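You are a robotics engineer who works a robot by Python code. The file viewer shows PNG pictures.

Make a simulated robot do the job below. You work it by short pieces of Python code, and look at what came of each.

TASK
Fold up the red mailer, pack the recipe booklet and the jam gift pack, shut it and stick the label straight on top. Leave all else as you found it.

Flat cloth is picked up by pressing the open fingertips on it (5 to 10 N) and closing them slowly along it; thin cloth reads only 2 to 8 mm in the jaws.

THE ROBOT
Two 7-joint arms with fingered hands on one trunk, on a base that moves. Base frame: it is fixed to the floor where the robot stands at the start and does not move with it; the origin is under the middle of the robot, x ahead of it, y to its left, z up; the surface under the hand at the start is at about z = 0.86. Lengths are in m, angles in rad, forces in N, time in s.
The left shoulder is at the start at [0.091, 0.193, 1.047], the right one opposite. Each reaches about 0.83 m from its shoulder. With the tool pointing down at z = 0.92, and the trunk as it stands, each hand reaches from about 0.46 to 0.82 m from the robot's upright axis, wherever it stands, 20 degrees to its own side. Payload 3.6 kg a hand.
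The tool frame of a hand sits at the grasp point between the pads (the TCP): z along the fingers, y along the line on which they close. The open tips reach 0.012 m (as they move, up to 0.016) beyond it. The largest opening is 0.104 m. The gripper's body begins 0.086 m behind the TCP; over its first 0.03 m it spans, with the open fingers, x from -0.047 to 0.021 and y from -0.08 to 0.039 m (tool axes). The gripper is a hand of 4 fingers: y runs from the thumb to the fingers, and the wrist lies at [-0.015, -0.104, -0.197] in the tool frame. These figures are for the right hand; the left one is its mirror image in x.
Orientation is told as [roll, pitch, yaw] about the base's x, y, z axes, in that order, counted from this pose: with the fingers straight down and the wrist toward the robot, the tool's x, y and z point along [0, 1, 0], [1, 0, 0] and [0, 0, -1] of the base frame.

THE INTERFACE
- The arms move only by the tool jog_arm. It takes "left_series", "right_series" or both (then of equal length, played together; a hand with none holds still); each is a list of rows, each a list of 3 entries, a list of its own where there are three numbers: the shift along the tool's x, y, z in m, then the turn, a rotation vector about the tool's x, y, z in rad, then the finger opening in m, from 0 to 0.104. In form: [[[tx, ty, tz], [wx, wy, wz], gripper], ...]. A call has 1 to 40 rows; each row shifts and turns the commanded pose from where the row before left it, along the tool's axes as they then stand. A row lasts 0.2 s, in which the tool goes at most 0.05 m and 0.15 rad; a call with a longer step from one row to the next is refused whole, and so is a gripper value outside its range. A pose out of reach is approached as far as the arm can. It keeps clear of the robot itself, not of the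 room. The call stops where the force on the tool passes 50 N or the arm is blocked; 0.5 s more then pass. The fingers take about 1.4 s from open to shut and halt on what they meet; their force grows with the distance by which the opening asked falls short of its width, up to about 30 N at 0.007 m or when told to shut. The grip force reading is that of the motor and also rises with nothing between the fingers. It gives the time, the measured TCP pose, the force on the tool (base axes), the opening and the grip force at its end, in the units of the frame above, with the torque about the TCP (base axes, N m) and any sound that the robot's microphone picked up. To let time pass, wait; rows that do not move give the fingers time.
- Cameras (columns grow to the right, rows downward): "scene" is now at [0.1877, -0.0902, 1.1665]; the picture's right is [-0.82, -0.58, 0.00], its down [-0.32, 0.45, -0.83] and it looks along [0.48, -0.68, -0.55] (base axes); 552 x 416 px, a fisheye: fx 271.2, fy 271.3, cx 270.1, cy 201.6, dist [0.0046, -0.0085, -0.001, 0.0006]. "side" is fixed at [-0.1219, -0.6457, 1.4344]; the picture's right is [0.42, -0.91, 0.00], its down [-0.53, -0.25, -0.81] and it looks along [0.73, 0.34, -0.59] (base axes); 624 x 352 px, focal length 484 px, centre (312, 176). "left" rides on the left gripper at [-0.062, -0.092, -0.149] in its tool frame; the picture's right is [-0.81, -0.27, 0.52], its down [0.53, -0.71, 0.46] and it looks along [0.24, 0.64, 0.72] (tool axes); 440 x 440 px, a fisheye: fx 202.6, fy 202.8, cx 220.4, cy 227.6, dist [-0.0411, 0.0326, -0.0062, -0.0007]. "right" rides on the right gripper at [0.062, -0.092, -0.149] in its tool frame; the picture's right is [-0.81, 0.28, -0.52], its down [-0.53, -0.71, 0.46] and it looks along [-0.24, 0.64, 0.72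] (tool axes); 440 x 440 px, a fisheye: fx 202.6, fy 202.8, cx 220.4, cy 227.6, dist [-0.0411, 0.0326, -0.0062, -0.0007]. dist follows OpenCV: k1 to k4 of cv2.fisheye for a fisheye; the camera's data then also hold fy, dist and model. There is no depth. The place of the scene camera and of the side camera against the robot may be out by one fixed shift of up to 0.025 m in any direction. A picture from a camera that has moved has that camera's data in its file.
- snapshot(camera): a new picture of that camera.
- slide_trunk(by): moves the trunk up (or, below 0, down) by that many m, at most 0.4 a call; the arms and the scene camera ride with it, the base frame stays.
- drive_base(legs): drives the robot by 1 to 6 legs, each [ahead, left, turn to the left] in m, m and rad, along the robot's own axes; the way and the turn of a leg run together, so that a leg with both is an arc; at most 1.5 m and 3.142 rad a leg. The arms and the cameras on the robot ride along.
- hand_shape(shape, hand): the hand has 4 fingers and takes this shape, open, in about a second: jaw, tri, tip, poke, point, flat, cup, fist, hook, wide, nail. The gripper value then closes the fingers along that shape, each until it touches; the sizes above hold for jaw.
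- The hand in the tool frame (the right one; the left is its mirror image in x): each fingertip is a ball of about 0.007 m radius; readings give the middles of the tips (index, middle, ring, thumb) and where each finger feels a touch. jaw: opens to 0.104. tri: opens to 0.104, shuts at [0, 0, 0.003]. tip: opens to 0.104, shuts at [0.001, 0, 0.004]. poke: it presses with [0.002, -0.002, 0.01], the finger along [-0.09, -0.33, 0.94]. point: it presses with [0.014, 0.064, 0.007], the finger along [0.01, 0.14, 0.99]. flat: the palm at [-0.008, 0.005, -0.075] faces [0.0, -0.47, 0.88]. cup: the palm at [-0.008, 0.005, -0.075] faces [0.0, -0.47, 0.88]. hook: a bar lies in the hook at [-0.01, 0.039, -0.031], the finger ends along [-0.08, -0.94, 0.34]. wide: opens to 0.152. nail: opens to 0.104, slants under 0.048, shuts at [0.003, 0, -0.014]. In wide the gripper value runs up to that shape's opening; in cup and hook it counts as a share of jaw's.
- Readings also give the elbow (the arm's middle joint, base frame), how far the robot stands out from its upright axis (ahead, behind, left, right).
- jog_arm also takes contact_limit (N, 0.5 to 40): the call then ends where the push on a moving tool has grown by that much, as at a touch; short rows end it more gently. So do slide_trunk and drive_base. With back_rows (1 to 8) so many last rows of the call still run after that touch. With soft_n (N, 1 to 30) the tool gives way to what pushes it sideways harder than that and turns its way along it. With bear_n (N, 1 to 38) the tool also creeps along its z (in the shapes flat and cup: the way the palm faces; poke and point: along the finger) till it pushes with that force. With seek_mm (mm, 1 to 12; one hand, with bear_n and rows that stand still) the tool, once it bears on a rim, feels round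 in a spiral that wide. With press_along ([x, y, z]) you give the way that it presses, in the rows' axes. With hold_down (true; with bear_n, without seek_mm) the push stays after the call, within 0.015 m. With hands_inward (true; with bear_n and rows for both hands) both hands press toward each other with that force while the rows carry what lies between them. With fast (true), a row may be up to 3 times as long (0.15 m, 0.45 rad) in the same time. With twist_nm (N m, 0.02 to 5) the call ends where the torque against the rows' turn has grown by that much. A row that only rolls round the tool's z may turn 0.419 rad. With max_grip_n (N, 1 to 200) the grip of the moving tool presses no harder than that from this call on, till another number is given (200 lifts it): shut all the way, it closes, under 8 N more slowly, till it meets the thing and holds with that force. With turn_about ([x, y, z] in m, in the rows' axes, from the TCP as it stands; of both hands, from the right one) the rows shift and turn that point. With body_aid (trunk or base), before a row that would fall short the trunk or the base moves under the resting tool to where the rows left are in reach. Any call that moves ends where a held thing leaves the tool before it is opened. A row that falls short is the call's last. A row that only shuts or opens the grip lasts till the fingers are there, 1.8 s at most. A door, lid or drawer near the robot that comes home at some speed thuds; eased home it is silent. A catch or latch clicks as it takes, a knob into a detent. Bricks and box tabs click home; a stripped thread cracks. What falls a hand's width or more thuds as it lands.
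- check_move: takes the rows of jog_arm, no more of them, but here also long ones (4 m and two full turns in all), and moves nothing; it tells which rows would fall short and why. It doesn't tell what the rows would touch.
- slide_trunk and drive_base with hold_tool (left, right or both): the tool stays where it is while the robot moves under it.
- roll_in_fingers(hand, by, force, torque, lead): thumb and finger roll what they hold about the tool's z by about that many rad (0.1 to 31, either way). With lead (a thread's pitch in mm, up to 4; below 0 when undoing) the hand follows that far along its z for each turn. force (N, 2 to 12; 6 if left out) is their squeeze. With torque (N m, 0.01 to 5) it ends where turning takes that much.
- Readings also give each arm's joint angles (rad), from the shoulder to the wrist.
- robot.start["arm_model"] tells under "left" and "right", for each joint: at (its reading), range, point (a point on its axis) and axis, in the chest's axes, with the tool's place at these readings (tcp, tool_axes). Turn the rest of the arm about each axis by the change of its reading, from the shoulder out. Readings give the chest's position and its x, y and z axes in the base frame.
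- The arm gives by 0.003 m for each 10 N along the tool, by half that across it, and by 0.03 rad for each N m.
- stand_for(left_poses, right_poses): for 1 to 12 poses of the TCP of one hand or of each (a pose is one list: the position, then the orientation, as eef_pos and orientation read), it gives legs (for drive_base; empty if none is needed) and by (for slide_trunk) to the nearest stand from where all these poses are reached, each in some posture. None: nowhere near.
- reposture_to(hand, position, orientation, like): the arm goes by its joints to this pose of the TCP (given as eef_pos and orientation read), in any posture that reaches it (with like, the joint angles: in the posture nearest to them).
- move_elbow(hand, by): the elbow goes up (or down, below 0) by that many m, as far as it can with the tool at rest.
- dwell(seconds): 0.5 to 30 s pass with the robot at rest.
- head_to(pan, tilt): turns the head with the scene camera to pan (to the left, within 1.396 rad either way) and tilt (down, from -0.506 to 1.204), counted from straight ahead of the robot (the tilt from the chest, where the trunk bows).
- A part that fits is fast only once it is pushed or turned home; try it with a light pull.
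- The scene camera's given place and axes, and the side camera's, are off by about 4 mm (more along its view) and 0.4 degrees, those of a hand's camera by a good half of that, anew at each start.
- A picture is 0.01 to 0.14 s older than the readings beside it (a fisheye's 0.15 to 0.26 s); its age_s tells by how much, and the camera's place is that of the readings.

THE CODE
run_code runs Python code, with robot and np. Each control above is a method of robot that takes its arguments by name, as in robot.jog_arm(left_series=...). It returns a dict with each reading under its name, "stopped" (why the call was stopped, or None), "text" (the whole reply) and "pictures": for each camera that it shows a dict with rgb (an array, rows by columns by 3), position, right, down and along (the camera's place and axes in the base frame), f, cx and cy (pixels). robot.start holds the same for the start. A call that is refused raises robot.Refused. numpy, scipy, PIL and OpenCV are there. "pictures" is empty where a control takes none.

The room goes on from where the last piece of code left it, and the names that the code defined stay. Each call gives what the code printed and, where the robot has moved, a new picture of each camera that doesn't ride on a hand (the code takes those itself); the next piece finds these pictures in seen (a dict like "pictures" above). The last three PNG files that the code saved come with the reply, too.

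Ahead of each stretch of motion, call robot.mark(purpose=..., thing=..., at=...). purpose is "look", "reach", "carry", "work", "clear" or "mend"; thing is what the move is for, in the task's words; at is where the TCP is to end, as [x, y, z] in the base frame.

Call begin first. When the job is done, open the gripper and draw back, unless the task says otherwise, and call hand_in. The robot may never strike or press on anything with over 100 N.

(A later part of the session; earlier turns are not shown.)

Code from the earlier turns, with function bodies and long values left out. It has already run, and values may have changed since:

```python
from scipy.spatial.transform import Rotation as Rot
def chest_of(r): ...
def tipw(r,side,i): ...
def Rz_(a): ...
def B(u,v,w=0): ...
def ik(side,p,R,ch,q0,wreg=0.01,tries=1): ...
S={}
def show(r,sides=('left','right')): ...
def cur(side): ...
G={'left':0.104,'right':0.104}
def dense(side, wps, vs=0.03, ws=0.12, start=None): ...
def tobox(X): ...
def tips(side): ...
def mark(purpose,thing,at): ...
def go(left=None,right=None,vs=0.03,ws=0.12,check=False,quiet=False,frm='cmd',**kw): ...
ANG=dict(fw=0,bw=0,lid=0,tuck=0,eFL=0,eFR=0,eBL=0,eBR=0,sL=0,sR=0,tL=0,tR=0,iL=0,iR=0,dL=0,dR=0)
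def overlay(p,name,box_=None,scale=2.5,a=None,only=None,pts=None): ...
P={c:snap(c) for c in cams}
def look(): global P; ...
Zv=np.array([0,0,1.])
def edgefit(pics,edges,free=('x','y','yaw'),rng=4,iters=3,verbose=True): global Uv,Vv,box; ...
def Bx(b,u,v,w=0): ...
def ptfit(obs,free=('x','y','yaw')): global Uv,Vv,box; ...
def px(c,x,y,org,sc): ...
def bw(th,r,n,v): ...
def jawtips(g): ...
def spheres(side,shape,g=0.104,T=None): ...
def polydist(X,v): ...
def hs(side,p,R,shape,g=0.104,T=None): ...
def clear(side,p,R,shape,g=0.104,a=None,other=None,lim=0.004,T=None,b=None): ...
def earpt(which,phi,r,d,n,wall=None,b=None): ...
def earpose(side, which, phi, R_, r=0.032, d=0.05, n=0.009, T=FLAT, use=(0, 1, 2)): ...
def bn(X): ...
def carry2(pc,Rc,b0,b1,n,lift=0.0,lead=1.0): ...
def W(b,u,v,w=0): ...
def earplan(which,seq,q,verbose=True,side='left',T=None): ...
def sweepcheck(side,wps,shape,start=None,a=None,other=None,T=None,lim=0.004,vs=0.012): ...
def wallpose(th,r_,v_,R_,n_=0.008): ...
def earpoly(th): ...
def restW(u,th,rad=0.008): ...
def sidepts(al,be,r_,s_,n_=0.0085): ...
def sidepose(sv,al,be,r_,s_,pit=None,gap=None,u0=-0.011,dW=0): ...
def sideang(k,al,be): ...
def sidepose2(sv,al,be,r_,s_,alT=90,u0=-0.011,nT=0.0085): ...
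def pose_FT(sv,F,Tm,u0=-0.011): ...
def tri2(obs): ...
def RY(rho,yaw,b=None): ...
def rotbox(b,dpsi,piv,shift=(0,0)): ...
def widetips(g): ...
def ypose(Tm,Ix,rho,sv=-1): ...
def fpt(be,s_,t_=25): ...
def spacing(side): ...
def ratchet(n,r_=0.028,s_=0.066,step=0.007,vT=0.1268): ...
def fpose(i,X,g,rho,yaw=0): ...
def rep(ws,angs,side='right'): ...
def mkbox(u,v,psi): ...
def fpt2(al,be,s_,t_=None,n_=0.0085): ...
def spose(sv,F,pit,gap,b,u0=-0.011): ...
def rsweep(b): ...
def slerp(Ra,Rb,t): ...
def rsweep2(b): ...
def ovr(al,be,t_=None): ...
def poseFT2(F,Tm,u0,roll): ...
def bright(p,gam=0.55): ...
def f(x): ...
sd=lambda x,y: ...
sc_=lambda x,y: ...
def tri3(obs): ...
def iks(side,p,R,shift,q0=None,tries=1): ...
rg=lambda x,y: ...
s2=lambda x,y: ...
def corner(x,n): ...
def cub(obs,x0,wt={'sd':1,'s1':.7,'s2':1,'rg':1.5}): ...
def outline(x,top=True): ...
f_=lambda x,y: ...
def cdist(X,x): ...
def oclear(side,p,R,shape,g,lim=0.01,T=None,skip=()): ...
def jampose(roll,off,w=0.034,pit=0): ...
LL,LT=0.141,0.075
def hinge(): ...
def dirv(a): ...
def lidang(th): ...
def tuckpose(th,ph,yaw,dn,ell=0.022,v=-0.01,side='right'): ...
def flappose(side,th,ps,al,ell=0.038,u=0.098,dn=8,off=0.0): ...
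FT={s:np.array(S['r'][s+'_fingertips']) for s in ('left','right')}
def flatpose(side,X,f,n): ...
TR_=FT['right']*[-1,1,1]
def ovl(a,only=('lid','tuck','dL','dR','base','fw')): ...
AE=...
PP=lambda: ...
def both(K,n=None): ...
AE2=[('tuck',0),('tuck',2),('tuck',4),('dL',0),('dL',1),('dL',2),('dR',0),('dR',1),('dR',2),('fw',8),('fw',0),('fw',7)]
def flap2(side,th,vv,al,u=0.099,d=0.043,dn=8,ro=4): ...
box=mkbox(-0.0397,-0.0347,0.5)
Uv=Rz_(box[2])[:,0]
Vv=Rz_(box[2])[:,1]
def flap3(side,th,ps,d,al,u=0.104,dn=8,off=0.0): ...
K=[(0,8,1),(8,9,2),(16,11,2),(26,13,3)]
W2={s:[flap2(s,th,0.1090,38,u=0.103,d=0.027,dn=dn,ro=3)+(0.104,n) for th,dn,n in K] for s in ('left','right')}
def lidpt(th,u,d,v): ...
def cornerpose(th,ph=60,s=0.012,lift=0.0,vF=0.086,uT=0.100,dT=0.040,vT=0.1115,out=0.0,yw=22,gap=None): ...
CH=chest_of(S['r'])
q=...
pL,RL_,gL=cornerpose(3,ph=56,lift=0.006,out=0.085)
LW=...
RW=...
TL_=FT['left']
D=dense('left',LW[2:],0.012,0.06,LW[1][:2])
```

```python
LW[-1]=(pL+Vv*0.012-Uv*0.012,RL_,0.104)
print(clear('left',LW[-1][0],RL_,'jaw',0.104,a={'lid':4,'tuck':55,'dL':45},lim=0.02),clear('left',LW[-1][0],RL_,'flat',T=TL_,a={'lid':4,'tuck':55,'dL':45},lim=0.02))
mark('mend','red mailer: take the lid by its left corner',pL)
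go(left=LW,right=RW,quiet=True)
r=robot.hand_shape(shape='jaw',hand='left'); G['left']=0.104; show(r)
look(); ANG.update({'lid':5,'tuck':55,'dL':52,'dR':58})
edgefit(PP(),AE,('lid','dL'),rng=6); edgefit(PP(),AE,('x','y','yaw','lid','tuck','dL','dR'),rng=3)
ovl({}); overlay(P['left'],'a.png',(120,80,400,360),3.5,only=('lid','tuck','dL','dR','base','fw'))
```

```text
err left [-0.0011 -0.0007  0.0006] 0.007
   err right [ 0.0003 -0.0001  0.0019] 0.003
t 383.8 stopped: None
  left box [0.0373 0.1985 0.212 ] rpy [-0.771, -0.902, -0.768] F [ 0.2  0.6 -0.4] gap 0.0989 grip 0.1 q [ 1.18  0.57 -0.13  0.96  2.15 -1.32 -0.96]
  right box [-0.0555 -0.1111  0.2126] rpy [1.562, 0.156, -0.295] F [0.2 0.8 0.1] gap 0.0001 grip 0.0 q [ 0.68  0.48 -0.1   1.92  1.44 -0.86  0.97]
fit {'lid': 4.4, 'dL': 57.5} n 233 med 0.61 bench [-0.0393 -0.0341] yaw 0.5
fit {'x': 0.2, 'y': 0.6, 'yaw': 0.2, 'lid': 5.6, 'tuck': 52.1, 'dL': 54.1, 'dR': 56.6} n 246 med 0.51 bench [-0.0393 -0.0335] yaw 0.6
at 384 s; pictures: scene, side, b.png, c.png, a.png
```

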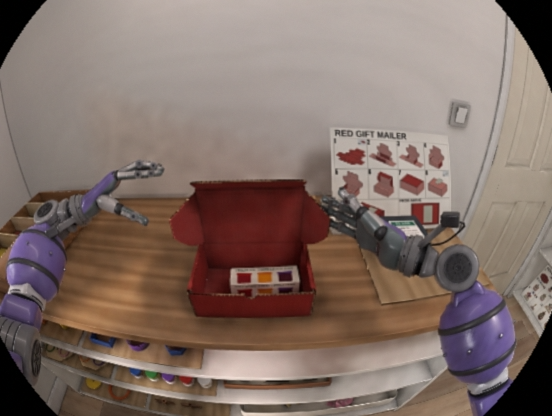

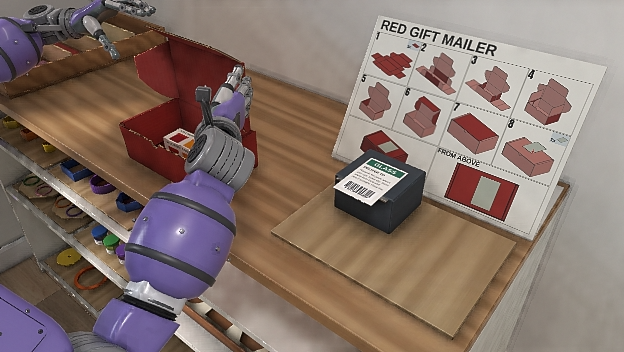

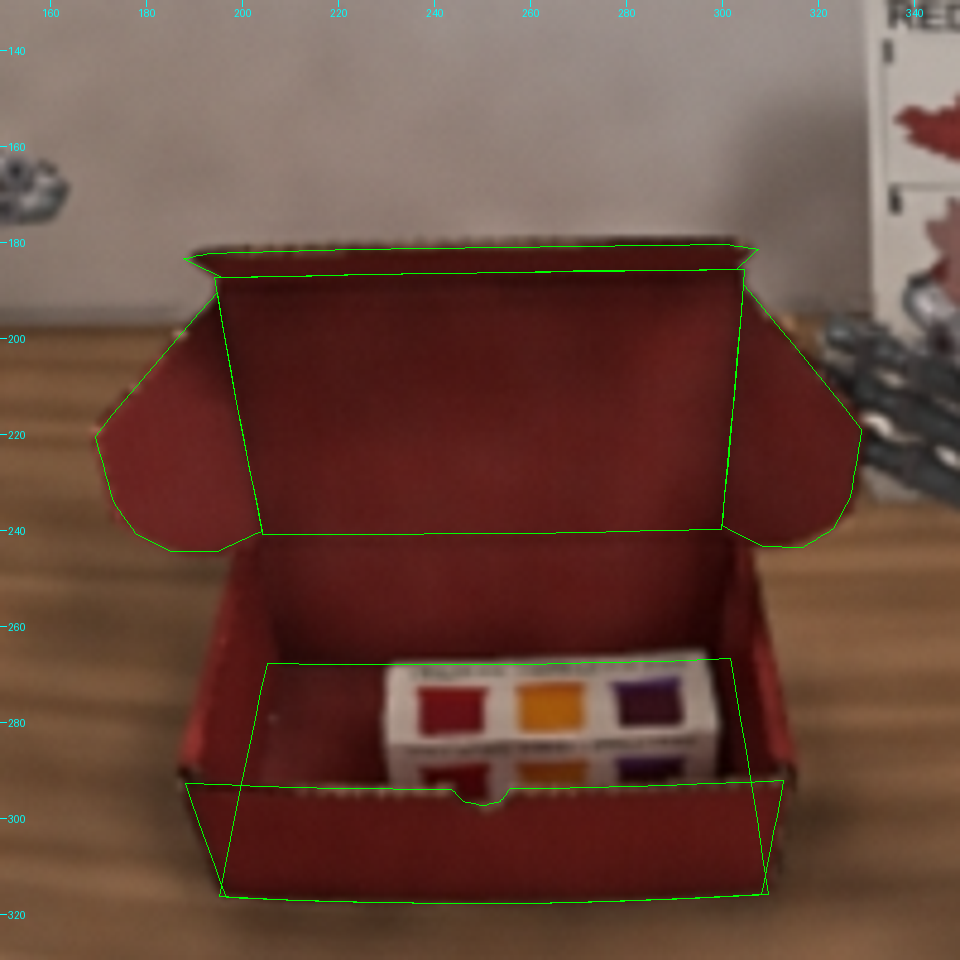

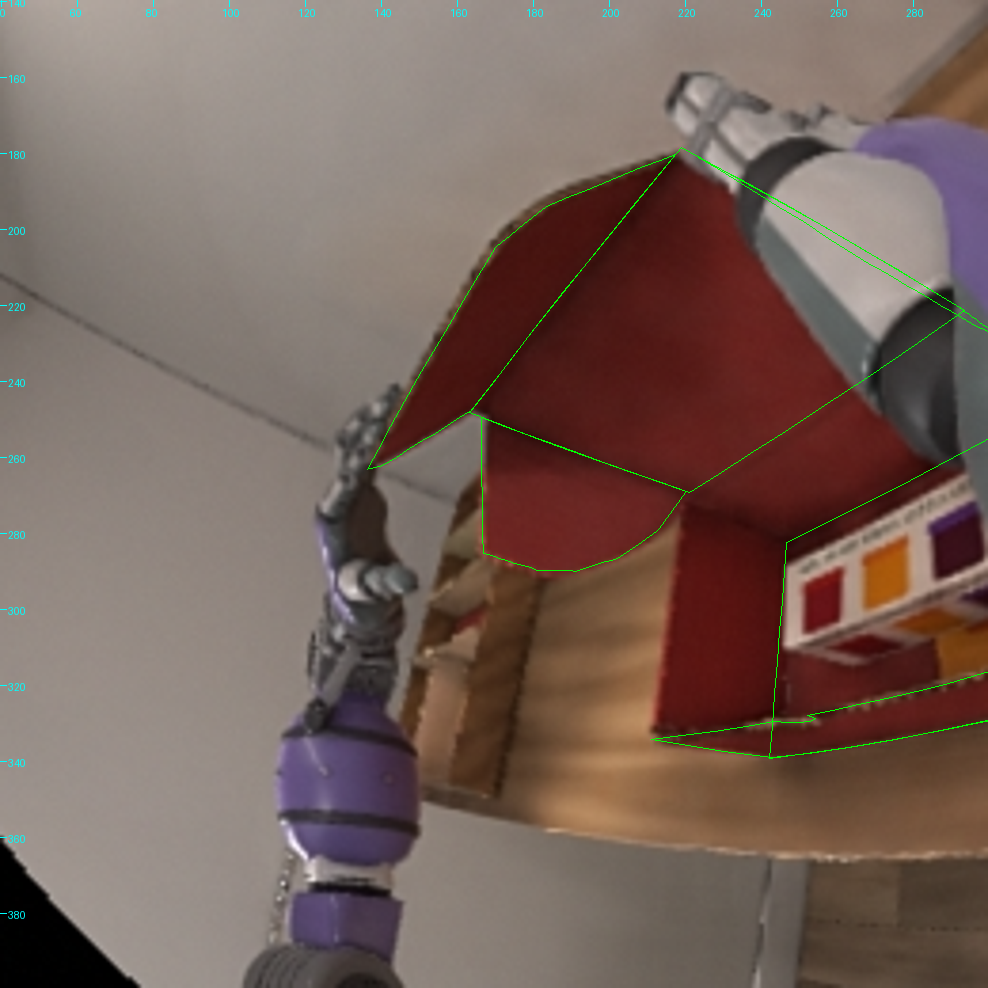

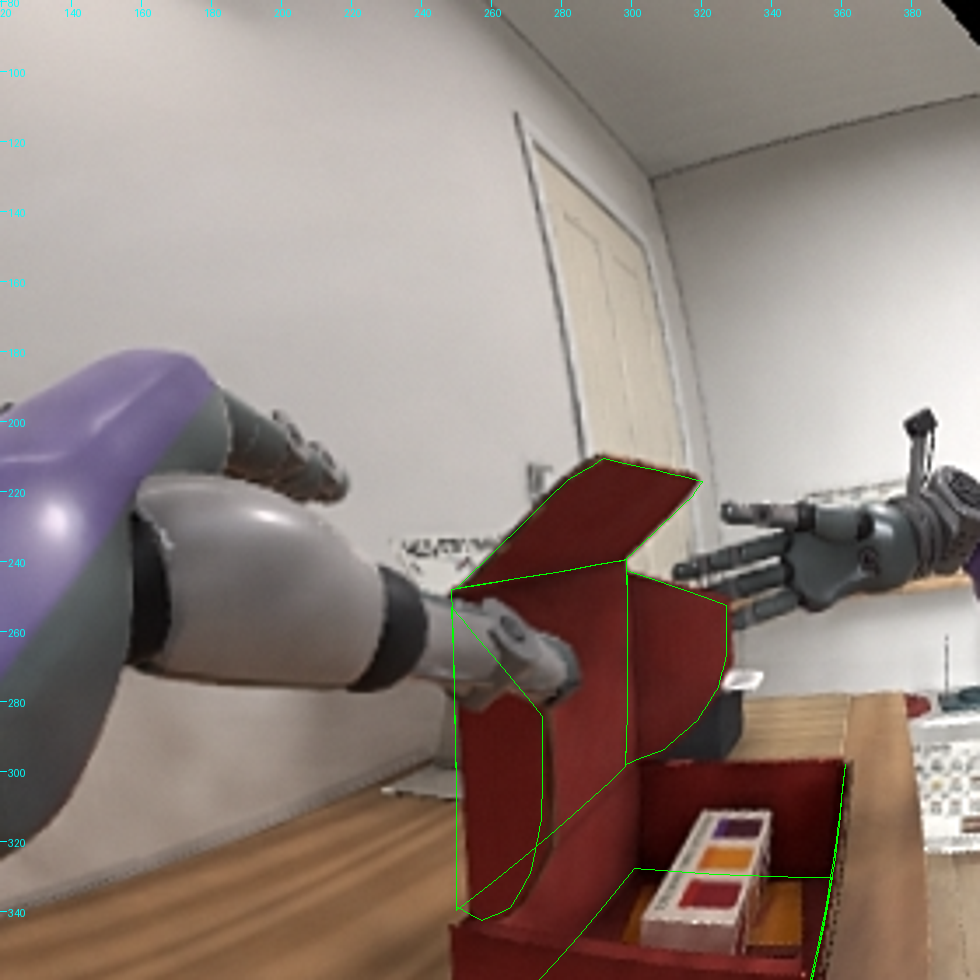

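```python
def cp(th,ph=58,dy=0.0,out=0.0,n=1,**k):
    p_,R_,g_=cornerpose(th,ph,out=out,**k); return (p_+R_[:,1]*dy,R_,0.054,n)
LW=[cp(3.5,54,0.006,0.05,3),cp(3.5,54,0.006,0.028,2),cp(3.5,54,0.006,0.012,1),cp(3.5,54,0.005,0.0,2)]
fr=lambda th,dn,n,vv=0.108,d=0.036:flap2('right',th,vv,38,u=0.102,d=d,dn=dn,ro=3)+(0.104,n)
RW=[cur('right')+(0.104,3),flap3('right',3.5,62,0.036,38,0.102,9,0.0)+(0.104,2),flap3('right',3.5,79,0.036,38,0.102,9,-0.001)+(0.104,1),fr(3.5,9,2)]
mark('work','red mailer: hold both dust flaps in',LW[-1][0])
go(left=LW,right=RW)
print(tips('left'),tips('right'))
look(); ANG.update({'dL':96,'dR':97})
edgefit(PP(),AE2,('x','y','yaw','lid','tuck'),rng=4)
ovl({}); overlay(P['left'],'a.png',(120,120,400,400),3.5,only=('lid','tuck','dL','dR','base','fw'),pts=[tipw(S['r'],'left',i) for i in range(4)])
```

```text
t 385.9 stopped: None
  left box [0.0511 0.1011 0.2123] rpy [-0.734, -0.889, -0.809] F [0.7 2.2 1.2] gap 0.0545 grip 0.1 q [ 1.18  0.46 -0.23  1.11  2.06 -1.13 -0.89]
  right box [-0.0673 -0.0834  0.2052] rpy [1.522, 0.122, -0.3] F [-0.5 -2.3 -0.3] gap 0.0001 grip 0.0 q [ 0.66  0.46 -0.15  1.99  1.32 -0.82  1.  ]
  | left_touch: [-, -, -, [-0.0021, -0.0357, 0.0097]]
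  | right_touch: [-, [-0.0118, 0.107, -0.0157], -, -]
  | left joints allow a turn about the tool's z of: [0.524, -3.142]
  | right joints allow a turn about the tool's z of: [2.967, -3.142]
   err left [ 0.0006  0.0004 -0.0005] 0.007
   err right [ 0.0014 -0.0003 -0.0002] 0.011
[[0.0643 0.0836 0.239 ]
 [0.0785 0.0897 0.231 ]
 [0.0921 0.099  0.2282]
 [0.034  0.111  0.1836]] [[ 0.0289 -0.1148  0.2068]
 [ 0.0361 -0.1103  0.1818]
 [ 0.0232 -0.1144  0.1616]
 [-0.0084 -0.1318  0.2417]]
fit {'x': 0.2, 'y': -0.1, 'yaw': 0.5, 'lid': 5.8, 'tuck': 53.6} n 145 med 0.4 bench [-0.0391 -0.0335] yaw 0.9
at 386 s; pictures: scene, side, b.png, c.png, a.png
```

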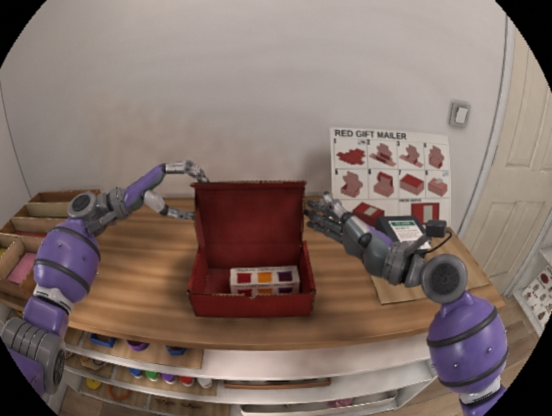

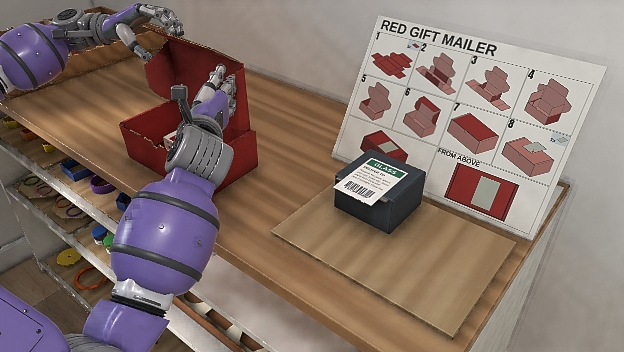

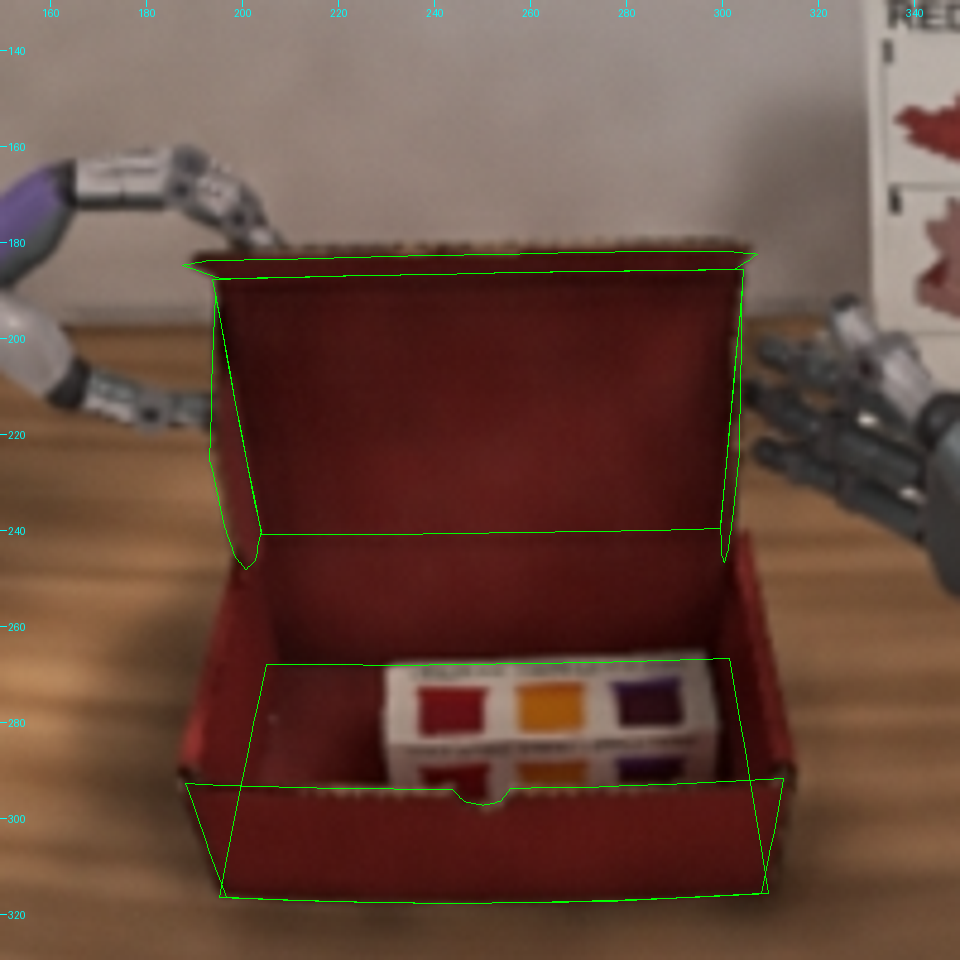

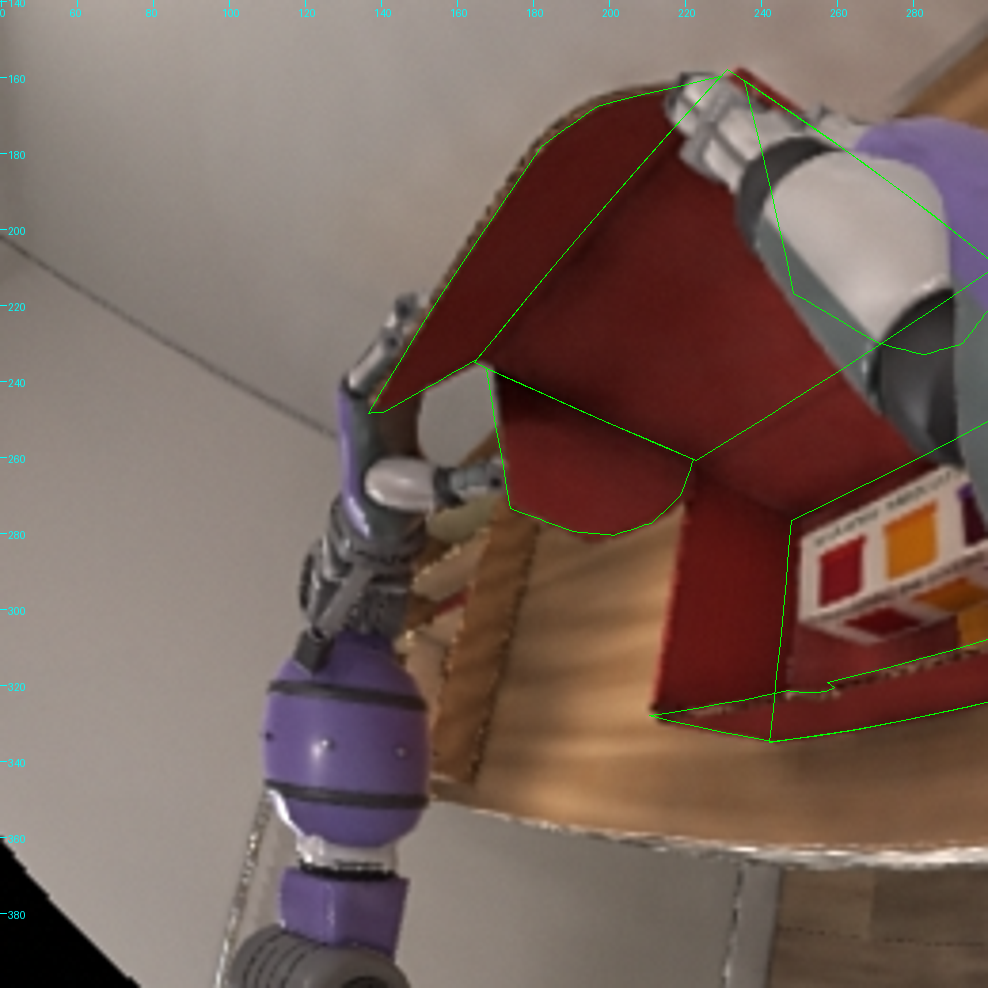

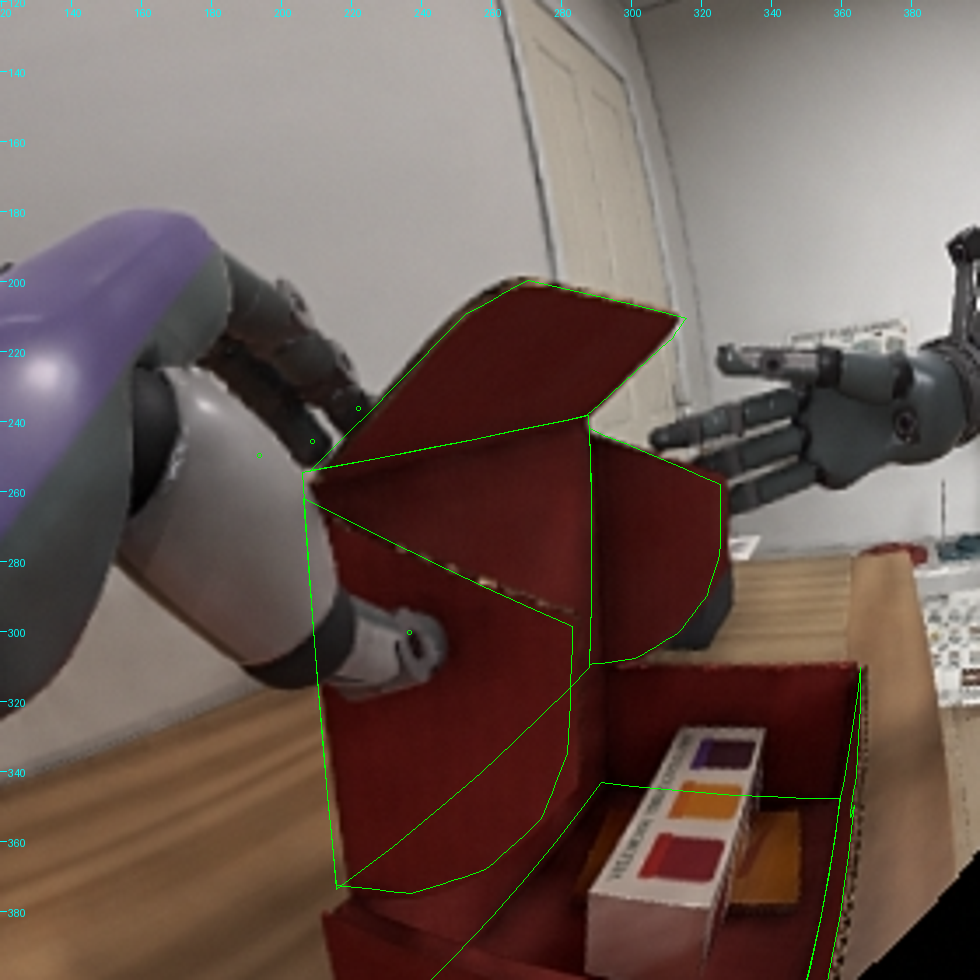

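```python
LW=[cp(5,60,-0.002,n=2),cp(12,62,-0.004,n=2),cp(20,62,-0.004,n=2),cp(28,62,-0.004,n=2),cp(36,62,-0.004,n=2)]
RW=[fr(4,9,2),fr(9,10,2),fr(17,12,2),fr(25,14,2),fr(33,17,2)]
mark('work','red mailer: bring the lid down with the flaps inside',cp(55)[0])
go(left=LW,right=RW)
print(tips('left'),tips('right'))
look(); ANG.update({'lid':34,'tuck':60})
def ov3():
    overlay(P['scene'],'b.png',(150,150,350,350),4.8,only=('lid','tuck','dL','dR','base','fw'))
    overlay(P['left'],'a.png',(120,120,400,400),3.5,only=('lid','tuck','dL','dR','base','fw'))
    overlay(P['right'],'c.png',(40,120,320,400),3.5,only=('lid','tuck','dL','dR','base','fw'))
ov3()
```

```text
t 388.9 stopped: None
  left box [-0.0178  0.1047  0.1719] rpy [0.392, -1.225, -1.789] F [-1.3  2.7  3.1] gap 0.0546 grip 15.1 q [ 0.84  0.37  0.01  1.34  2.18 -1.25 -1.58]
  right box [-0.1059 -0.0839  0.1862] rpy [1.509, 0.261, -0.309] F [ 1.2 -3.   0.2] gap 0.0001 grip 0.0 q [ 0.54  0.51 -0.12  2.12  1.25 -0.87  1.19]
  | left_touch: [[-0.007, 0.0301, 0.0057], -, -, [-0.0037, -0.0346, 0.0103]]
  | right_touch: [-, [-0.0108, 0.1062, -0.014], -, -]
  | left joints allow a turn about the tool's z of: [1.92, -1.047]
  | right joints allow a turn about the tool's z of: [2.793, -3.491]
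   err left [-0.0017  0.0009  0.0023] 0.007
   err right [ 0.0022 -0.0008  0.0005] 0.022
[[-0.0218  0.0875  0.2029]
 [-0.0057  0.0937  0.2028]
 [ 0.0073  0.1036  0.2059]
 [-0.0162  0.1133  0.1377]] [[-0.0108 -0.1163  0.1745]
 [-0.0084 -0.112   0.1497]
 [-0.0227 -0.116   0.1306]
 [-0.043  -0.1329  0.2143]]
at 389 s; pictures: scene, side, b.png, a.png, c.png
```

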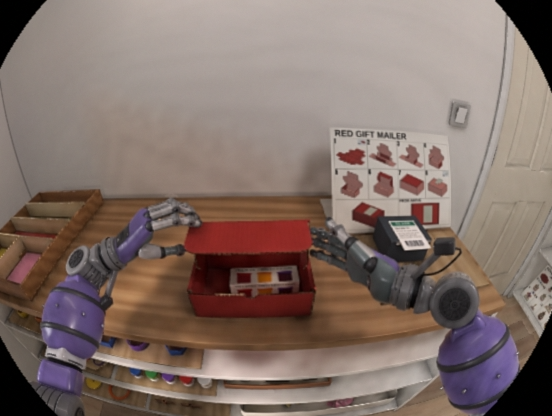

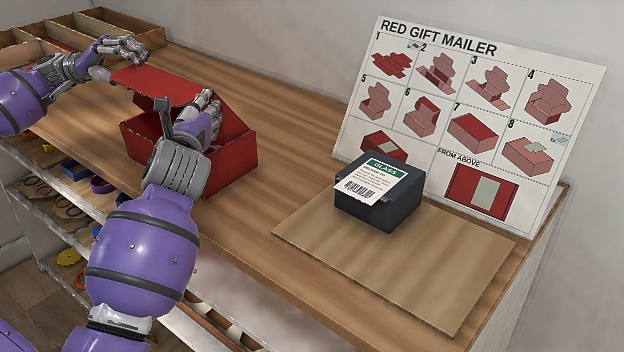

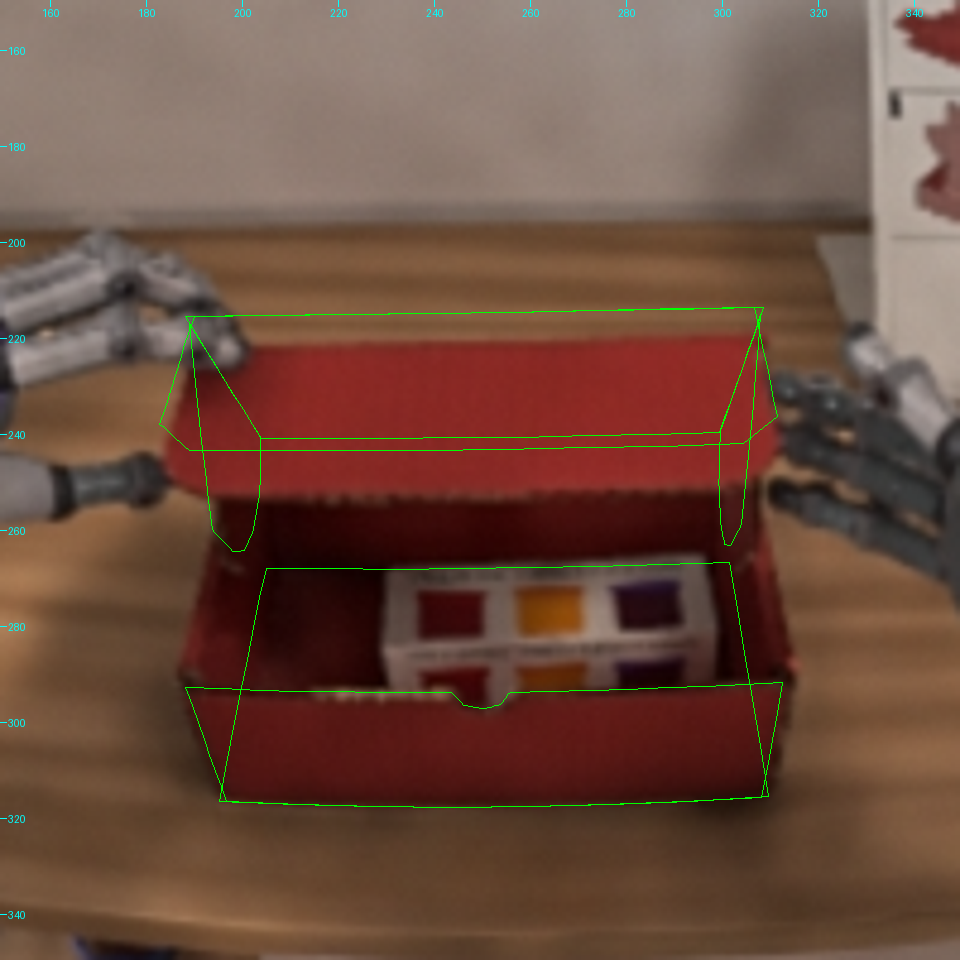

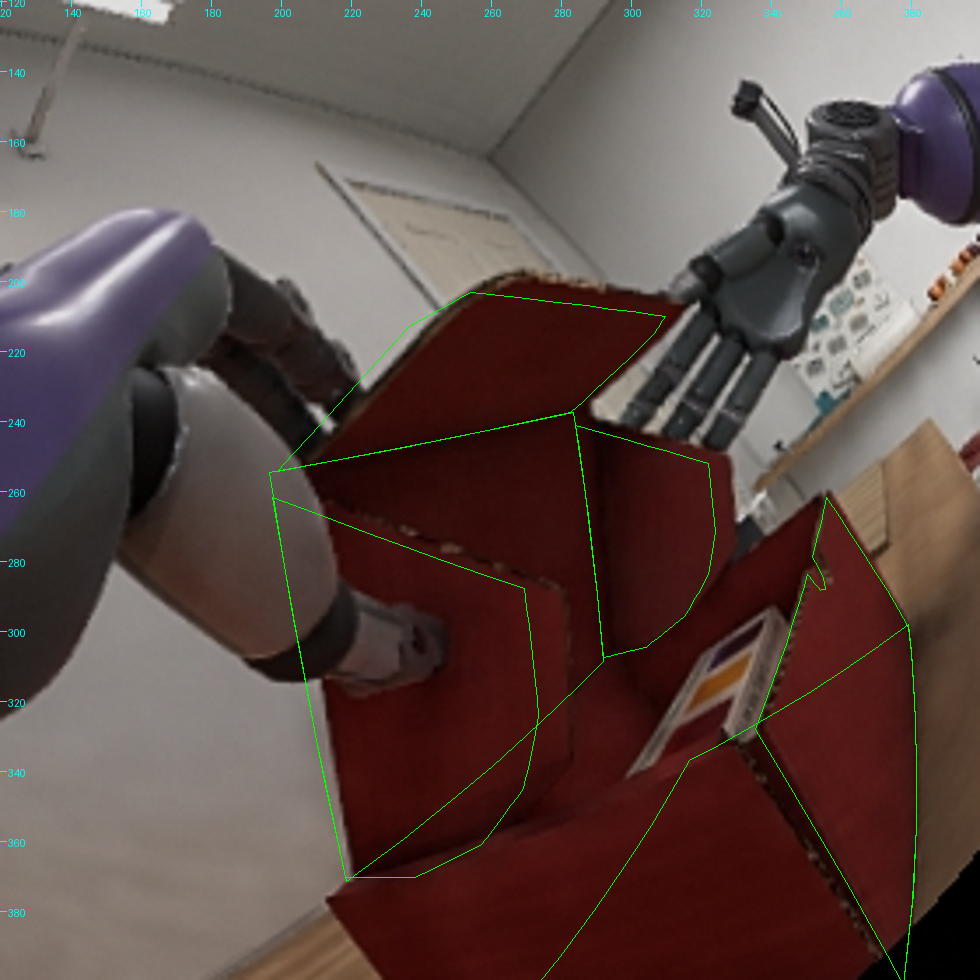

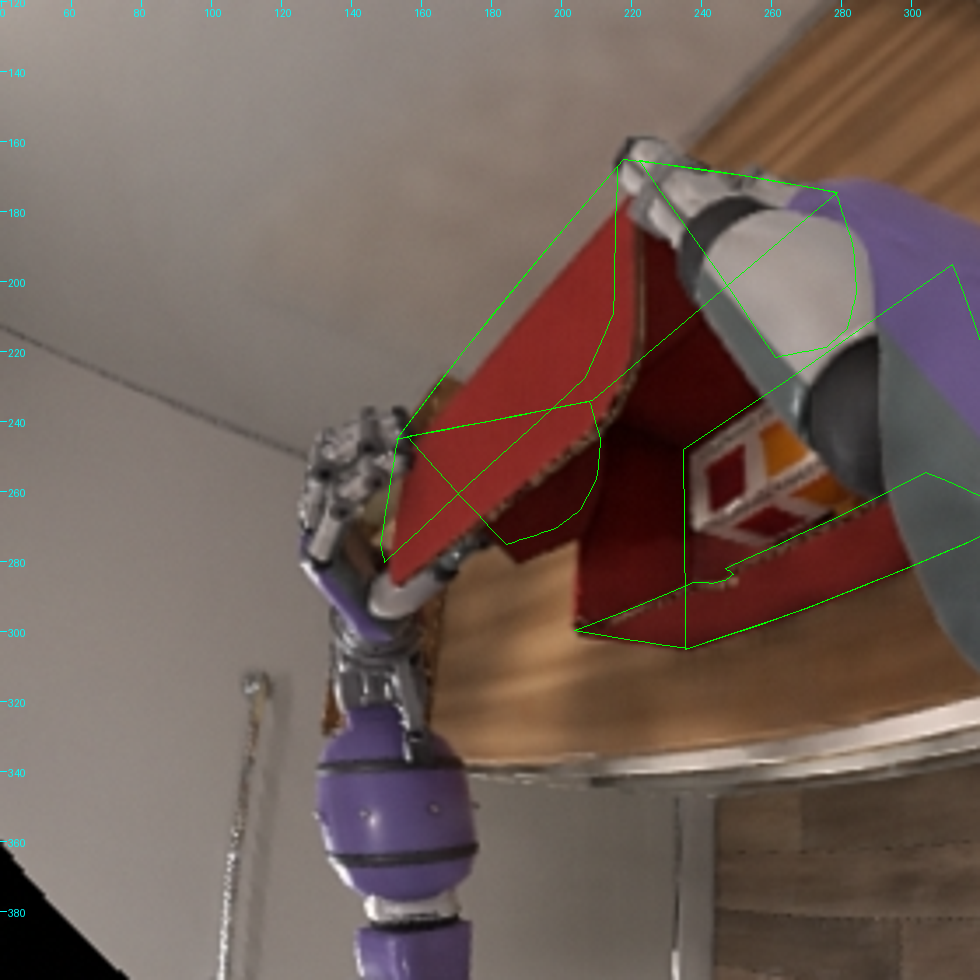

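```python
ANG.update({'lid':40,'tuck':59,'dL':93,'dR':93})
TE=[('tuck',0),('tuck',1),('tuck',2),('tuck',3),('tuck',4),('lid',1),('dL',5),('dR',5),('fw',8),('fw',0),('fw',7),('sL',0),('sL',2),('sR',0),('sR',2),('sL',3),('sR',3)]
edgefit(PP(),TE,('lid','tuck'),rng=5); edgefit(PP(),TE,('x','y','yaw','lid','tuck'),rng=3)
def tpose(th,ph,s,dn,off=0.0,v=0.005,yaw=18):
    X=hinge()+LL*dirv(th)+s*dirv(th+ph)+(0.0085+off)*dirv(th+ph-90)+[0,v,0]
    d=np.radians(dn); y=np.radians(yaw); fu=np.array([np.cos(d),0,-np.sin(d)])
    return flatpose('right',X,fu*np.cos(y)+np.array([0,np.sin(y),0]),-dirv(-dn))
pT,RT=tpose(49,56,0.066,28,0.012)
pc,Rc=cur('right')
RW=[(pc-Vv*0.016-Uv*0.006-Zv*0.004,Rc,0.104,2),(pc-Vv*0.03-Uv*0.06+Zv*0.012,slerp(Rc,RT,0.2),0.104,3),(pT-Vv*0.075-Uv*0.025+Zv*0.03,slerp(Rc,RT,0.75),0.104),(pT,RT,0.104)]
LW=[cp(42,62,-0.004,n=2),cp(47,62,-0.004,n=2)]
oth=hs('left',*LW[-1][:2],'jaw',0.054)
sweepcheck('right',RW,'flat',a={'lid':51,'tuck':57},T=TR_,other=oth,lim=0.006)
c=go(right=RW+[tpose(50,80,0.064,28)+(0.104,),tpose(52,104,0.062,28)+(0.104,),tpose(63,103,0.056,28)+(0.104,)],check=True)
```

```text
fit {'lid': 38.9, 'tuck': 54.9} n 280 med 0.71 bench [-0.0391 -0.0335] yaw 0.9
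fit {'x': -1.3, 'y': -0.2, 'yaw': 0.0, 'lid': 38.6, 'tuck': 55.4} n 282 med 0.54 bench [-0.0403 -0.034 ] yaw 0.9
0 [-0.108 -0.091  0.184] lid:middle 5; dR:middle 3
20 rows: right hand would fall short: row 9, 10, 11, 12 (row 9: joint 4 at its end (1 is at the shoulder); short by 0.01 m and 0.087 rad; another posture of the arm reaches the last pose; with body_aid the robot looks for a place from which the rows are in reach)
right
at 389 s; pictures: scene, side
```

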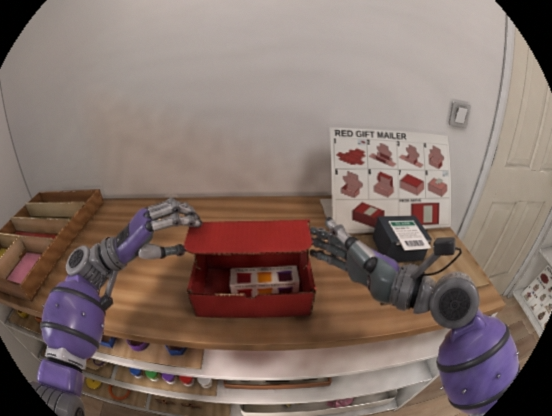

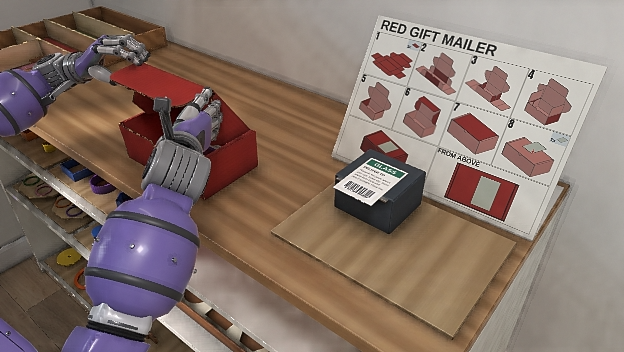

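```python
def tpose(th,ph,s,dn=20,off=0.0,v=0.0,yaw=42):
    o=dirv(th+ph-90); X=hinge()+LL*dirv(th)+s*dirv(th+ph)+(0.0085+off)*o+[0,v,0]
    d=np.radians(dn); y=np.radians(yaw); f=np.array([np.cos(d)*np.cos(y),np.cos(d)*np.sin(y),-np.sin(d)])
    p_,R_=flatpose('right',X,f,np.array([0,0,-1.]))
    T=(FT['right'][:3]-FT['right'][1])@R_.T; i=np.argmin(T@(Rz_(box[2])@o)); S['fi']=(i,(T@(Rz_(box[2])@o)).round(4))
    return p_-T[i],R_
for yaw,dn in [(35,20),(42,20),(50,20),(42,12)]:
    pT,RT=tpose(49,56,0.066,dn,0.012,yaw=yaw); a_=S['fi']
    RW=[(pc-Vv*0.018-Uv*0.004-Zv*0.004,Rc,0.104,2),(pc-Vv*0.035-Uv*0.055+Zv*0.012,slerp(Rc,RT,0.25),0.104,3),(pT-Vv*0.08-Uv*0.008+Zv*0.018,slerp(Rc,RT,0.8),0.104),(pT,RT,0.104)]
    sweepcheck('right',RW[1:],'flat',start=RW[0][:2],a={'lid':51,'tuck':57},T=TR_,other=oth,lim=0.005)
    e_=tpose(63,103,0.057,dn,yaw=yaw)
    print(yaw,dn,a_,S['fi'],clear('right',*e_,'flat',a={**lidang(63),'tuck':103},T=TR_,lim=0.008))
    c=go(right=RW+[tpose(50,80,0.064,dn,yaw=yaw)+(0.104,),tpose(52,104,0.062,dn,yaw=yaw)+(0.104,),e_+(0.104,)],check=True)
```

```text
35 20 (np.int64(1), array([0.0084, 0.    , 0.    ])) (np.int64(2), array([ 0.0213,  0.    , -0.0047])) fw:middle 2; tuck:ring -0
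20 rows: right hand would fall short: row 14, 15, 16 (row 14: joint 4 at its end (1 is at the shoulder); short by 0.019 m and 0.07 rad; another posture of the arm reaches the last pose; with body_aid the robot looks for a place from which the rows are in reach)
right 
42 20 (np.int64(2), array([ 0.0088,  0.    , -0.0007])) (np.int64(2), array([ 0.0228,  0.    , -0.0074])) fw:middle 3; tuck:ring -0
20 rows: every row is in reach
right 
50 20 (np.int64(2), array([ 0.0091,  0.    , -0.0015])) (np.int64(2), array([ 0.024 ,  0.    , -0.0104])) fw:middle 4; tuck:ring -0
21 rows: every row is in reach
right 
42 12 (np.int64(2), array([ 0.0075,  0.    , -0.0019])) (np.int64(2), array([ 0.0227,  0.    , -0.0077])) fw:middle 4; tuck:ring -0
20 rows: every row is in reach
right
at 389 s; pictures: scene, side
```

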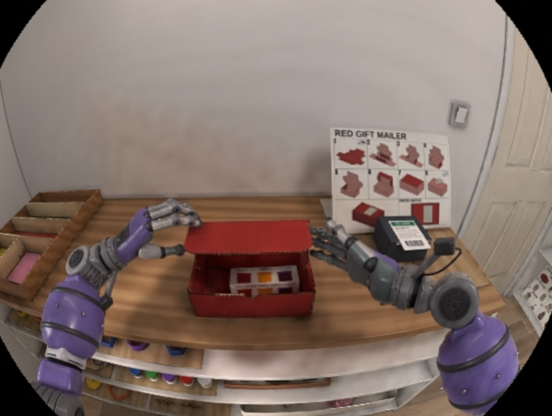

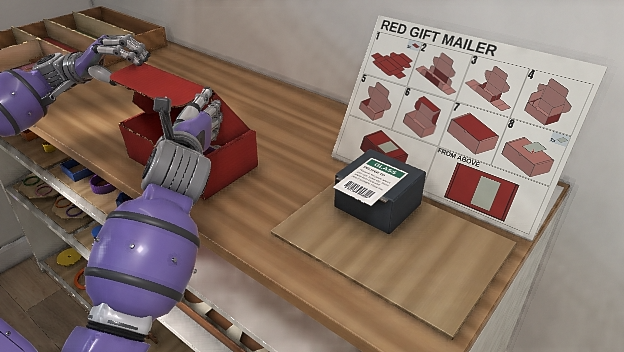

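```python
tp=lambda th,ph,s,off=0.0,n=2:tpose(th,ph,s,15,off,yaw=45)+(0.104,n)
pT,RT=tp(48,55,0.066,0.011)[:2]
RW=[(pc-Vv*0.018-Uv*0.004-Zv*0.004,Rc,0.104,2),(pc-Vv*0.035-Uv*0.055+Zv*0.012,slerp(Rc,RT,0.25),0.104,3),(pT-Vv*0.08-Uv*0.008+Zv*0.018,slerp(Rc,RT,0.8),0.104),(pT,RT,0.104)]
LW=[cp(42,62,-0.004,n=2),cp(47,62,-0.004,n=2)]
mark('reach','red mailer: tuck flap',pT)
go(left=LW,right=RW)
look(); ANG.update({'lid':50,'tuck':55})
edgefit(PP(),TE,('lid','tuck'),rng=5); edgefit(PP(),TE,('x','y','yaw','lid','tuck'),rng=3)
print(tips('left'),tips('right')); ov3()
```

```text
t 392.9 stopped: None
  left box [-0.0312  0.1042  0.1502] rpy [0.928, -1.174, -2.311] F [-2.2  3.2  3.7] gap 0.046 grip 0.7 q [ 0.82  0.32  0.05  1.26  2.21 -1.4  -1.84]
  right box [-0.1754 -0.0305  0.1206] rpy [-0.003, -0.451, 0.55] F [-0.   0.1 -0.1] gap 0.0001 grip 0.1 q [ 0.68  0.58 -0.56  2.45  0.56 -1.12  0.22]
  | left_touch: [[-0.0066, 0.0268, 0.0061], [0.0063, 0.0255, 0.0047], -, [-0.0023, -0.0316, 0.011]]
  | left joints allow a turn about the tool's z of: [1.571, -1.92]
  | right joints allow a turn about the tool's z of: [0.349, -5.236]
   err left [-0.0002  0.0004 -0.0003] 0.02
   err right [0.0003 0.0008 0.0032] 0.006
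fit {'lid': 51.6, 'tuck': 60.3} n 240 med 1.54 bench [-0.0403 -0.034 ] yaw 0.9
fit {'x': 1.1, 'y': -2.4, 'yaw': -2.4, 'lid': 52.3, 'tuck': 57.3} n 226 med 0.68 bench [-0.0387 -0.0361] yaw -0.5
[[-0.0444  0.0889  0.1768]
 [-0.0291  0.0956  0.1793]
 [-0.0166  0.1067  0.1801]
 [-0.028   0.1124  0.122 ]] [[-1.325e-01  3.090e-02  1.862e-01]
 [-1.083e-01  2.270e-02  1.840e-01]
 [-9.910e-02 -1.000e-04  1.843e-01]
 [-1.848e-01  1.860e-02  1.874e-01]]
at 393 s; pictures: scene, side, b.png, a.png, c.png
```

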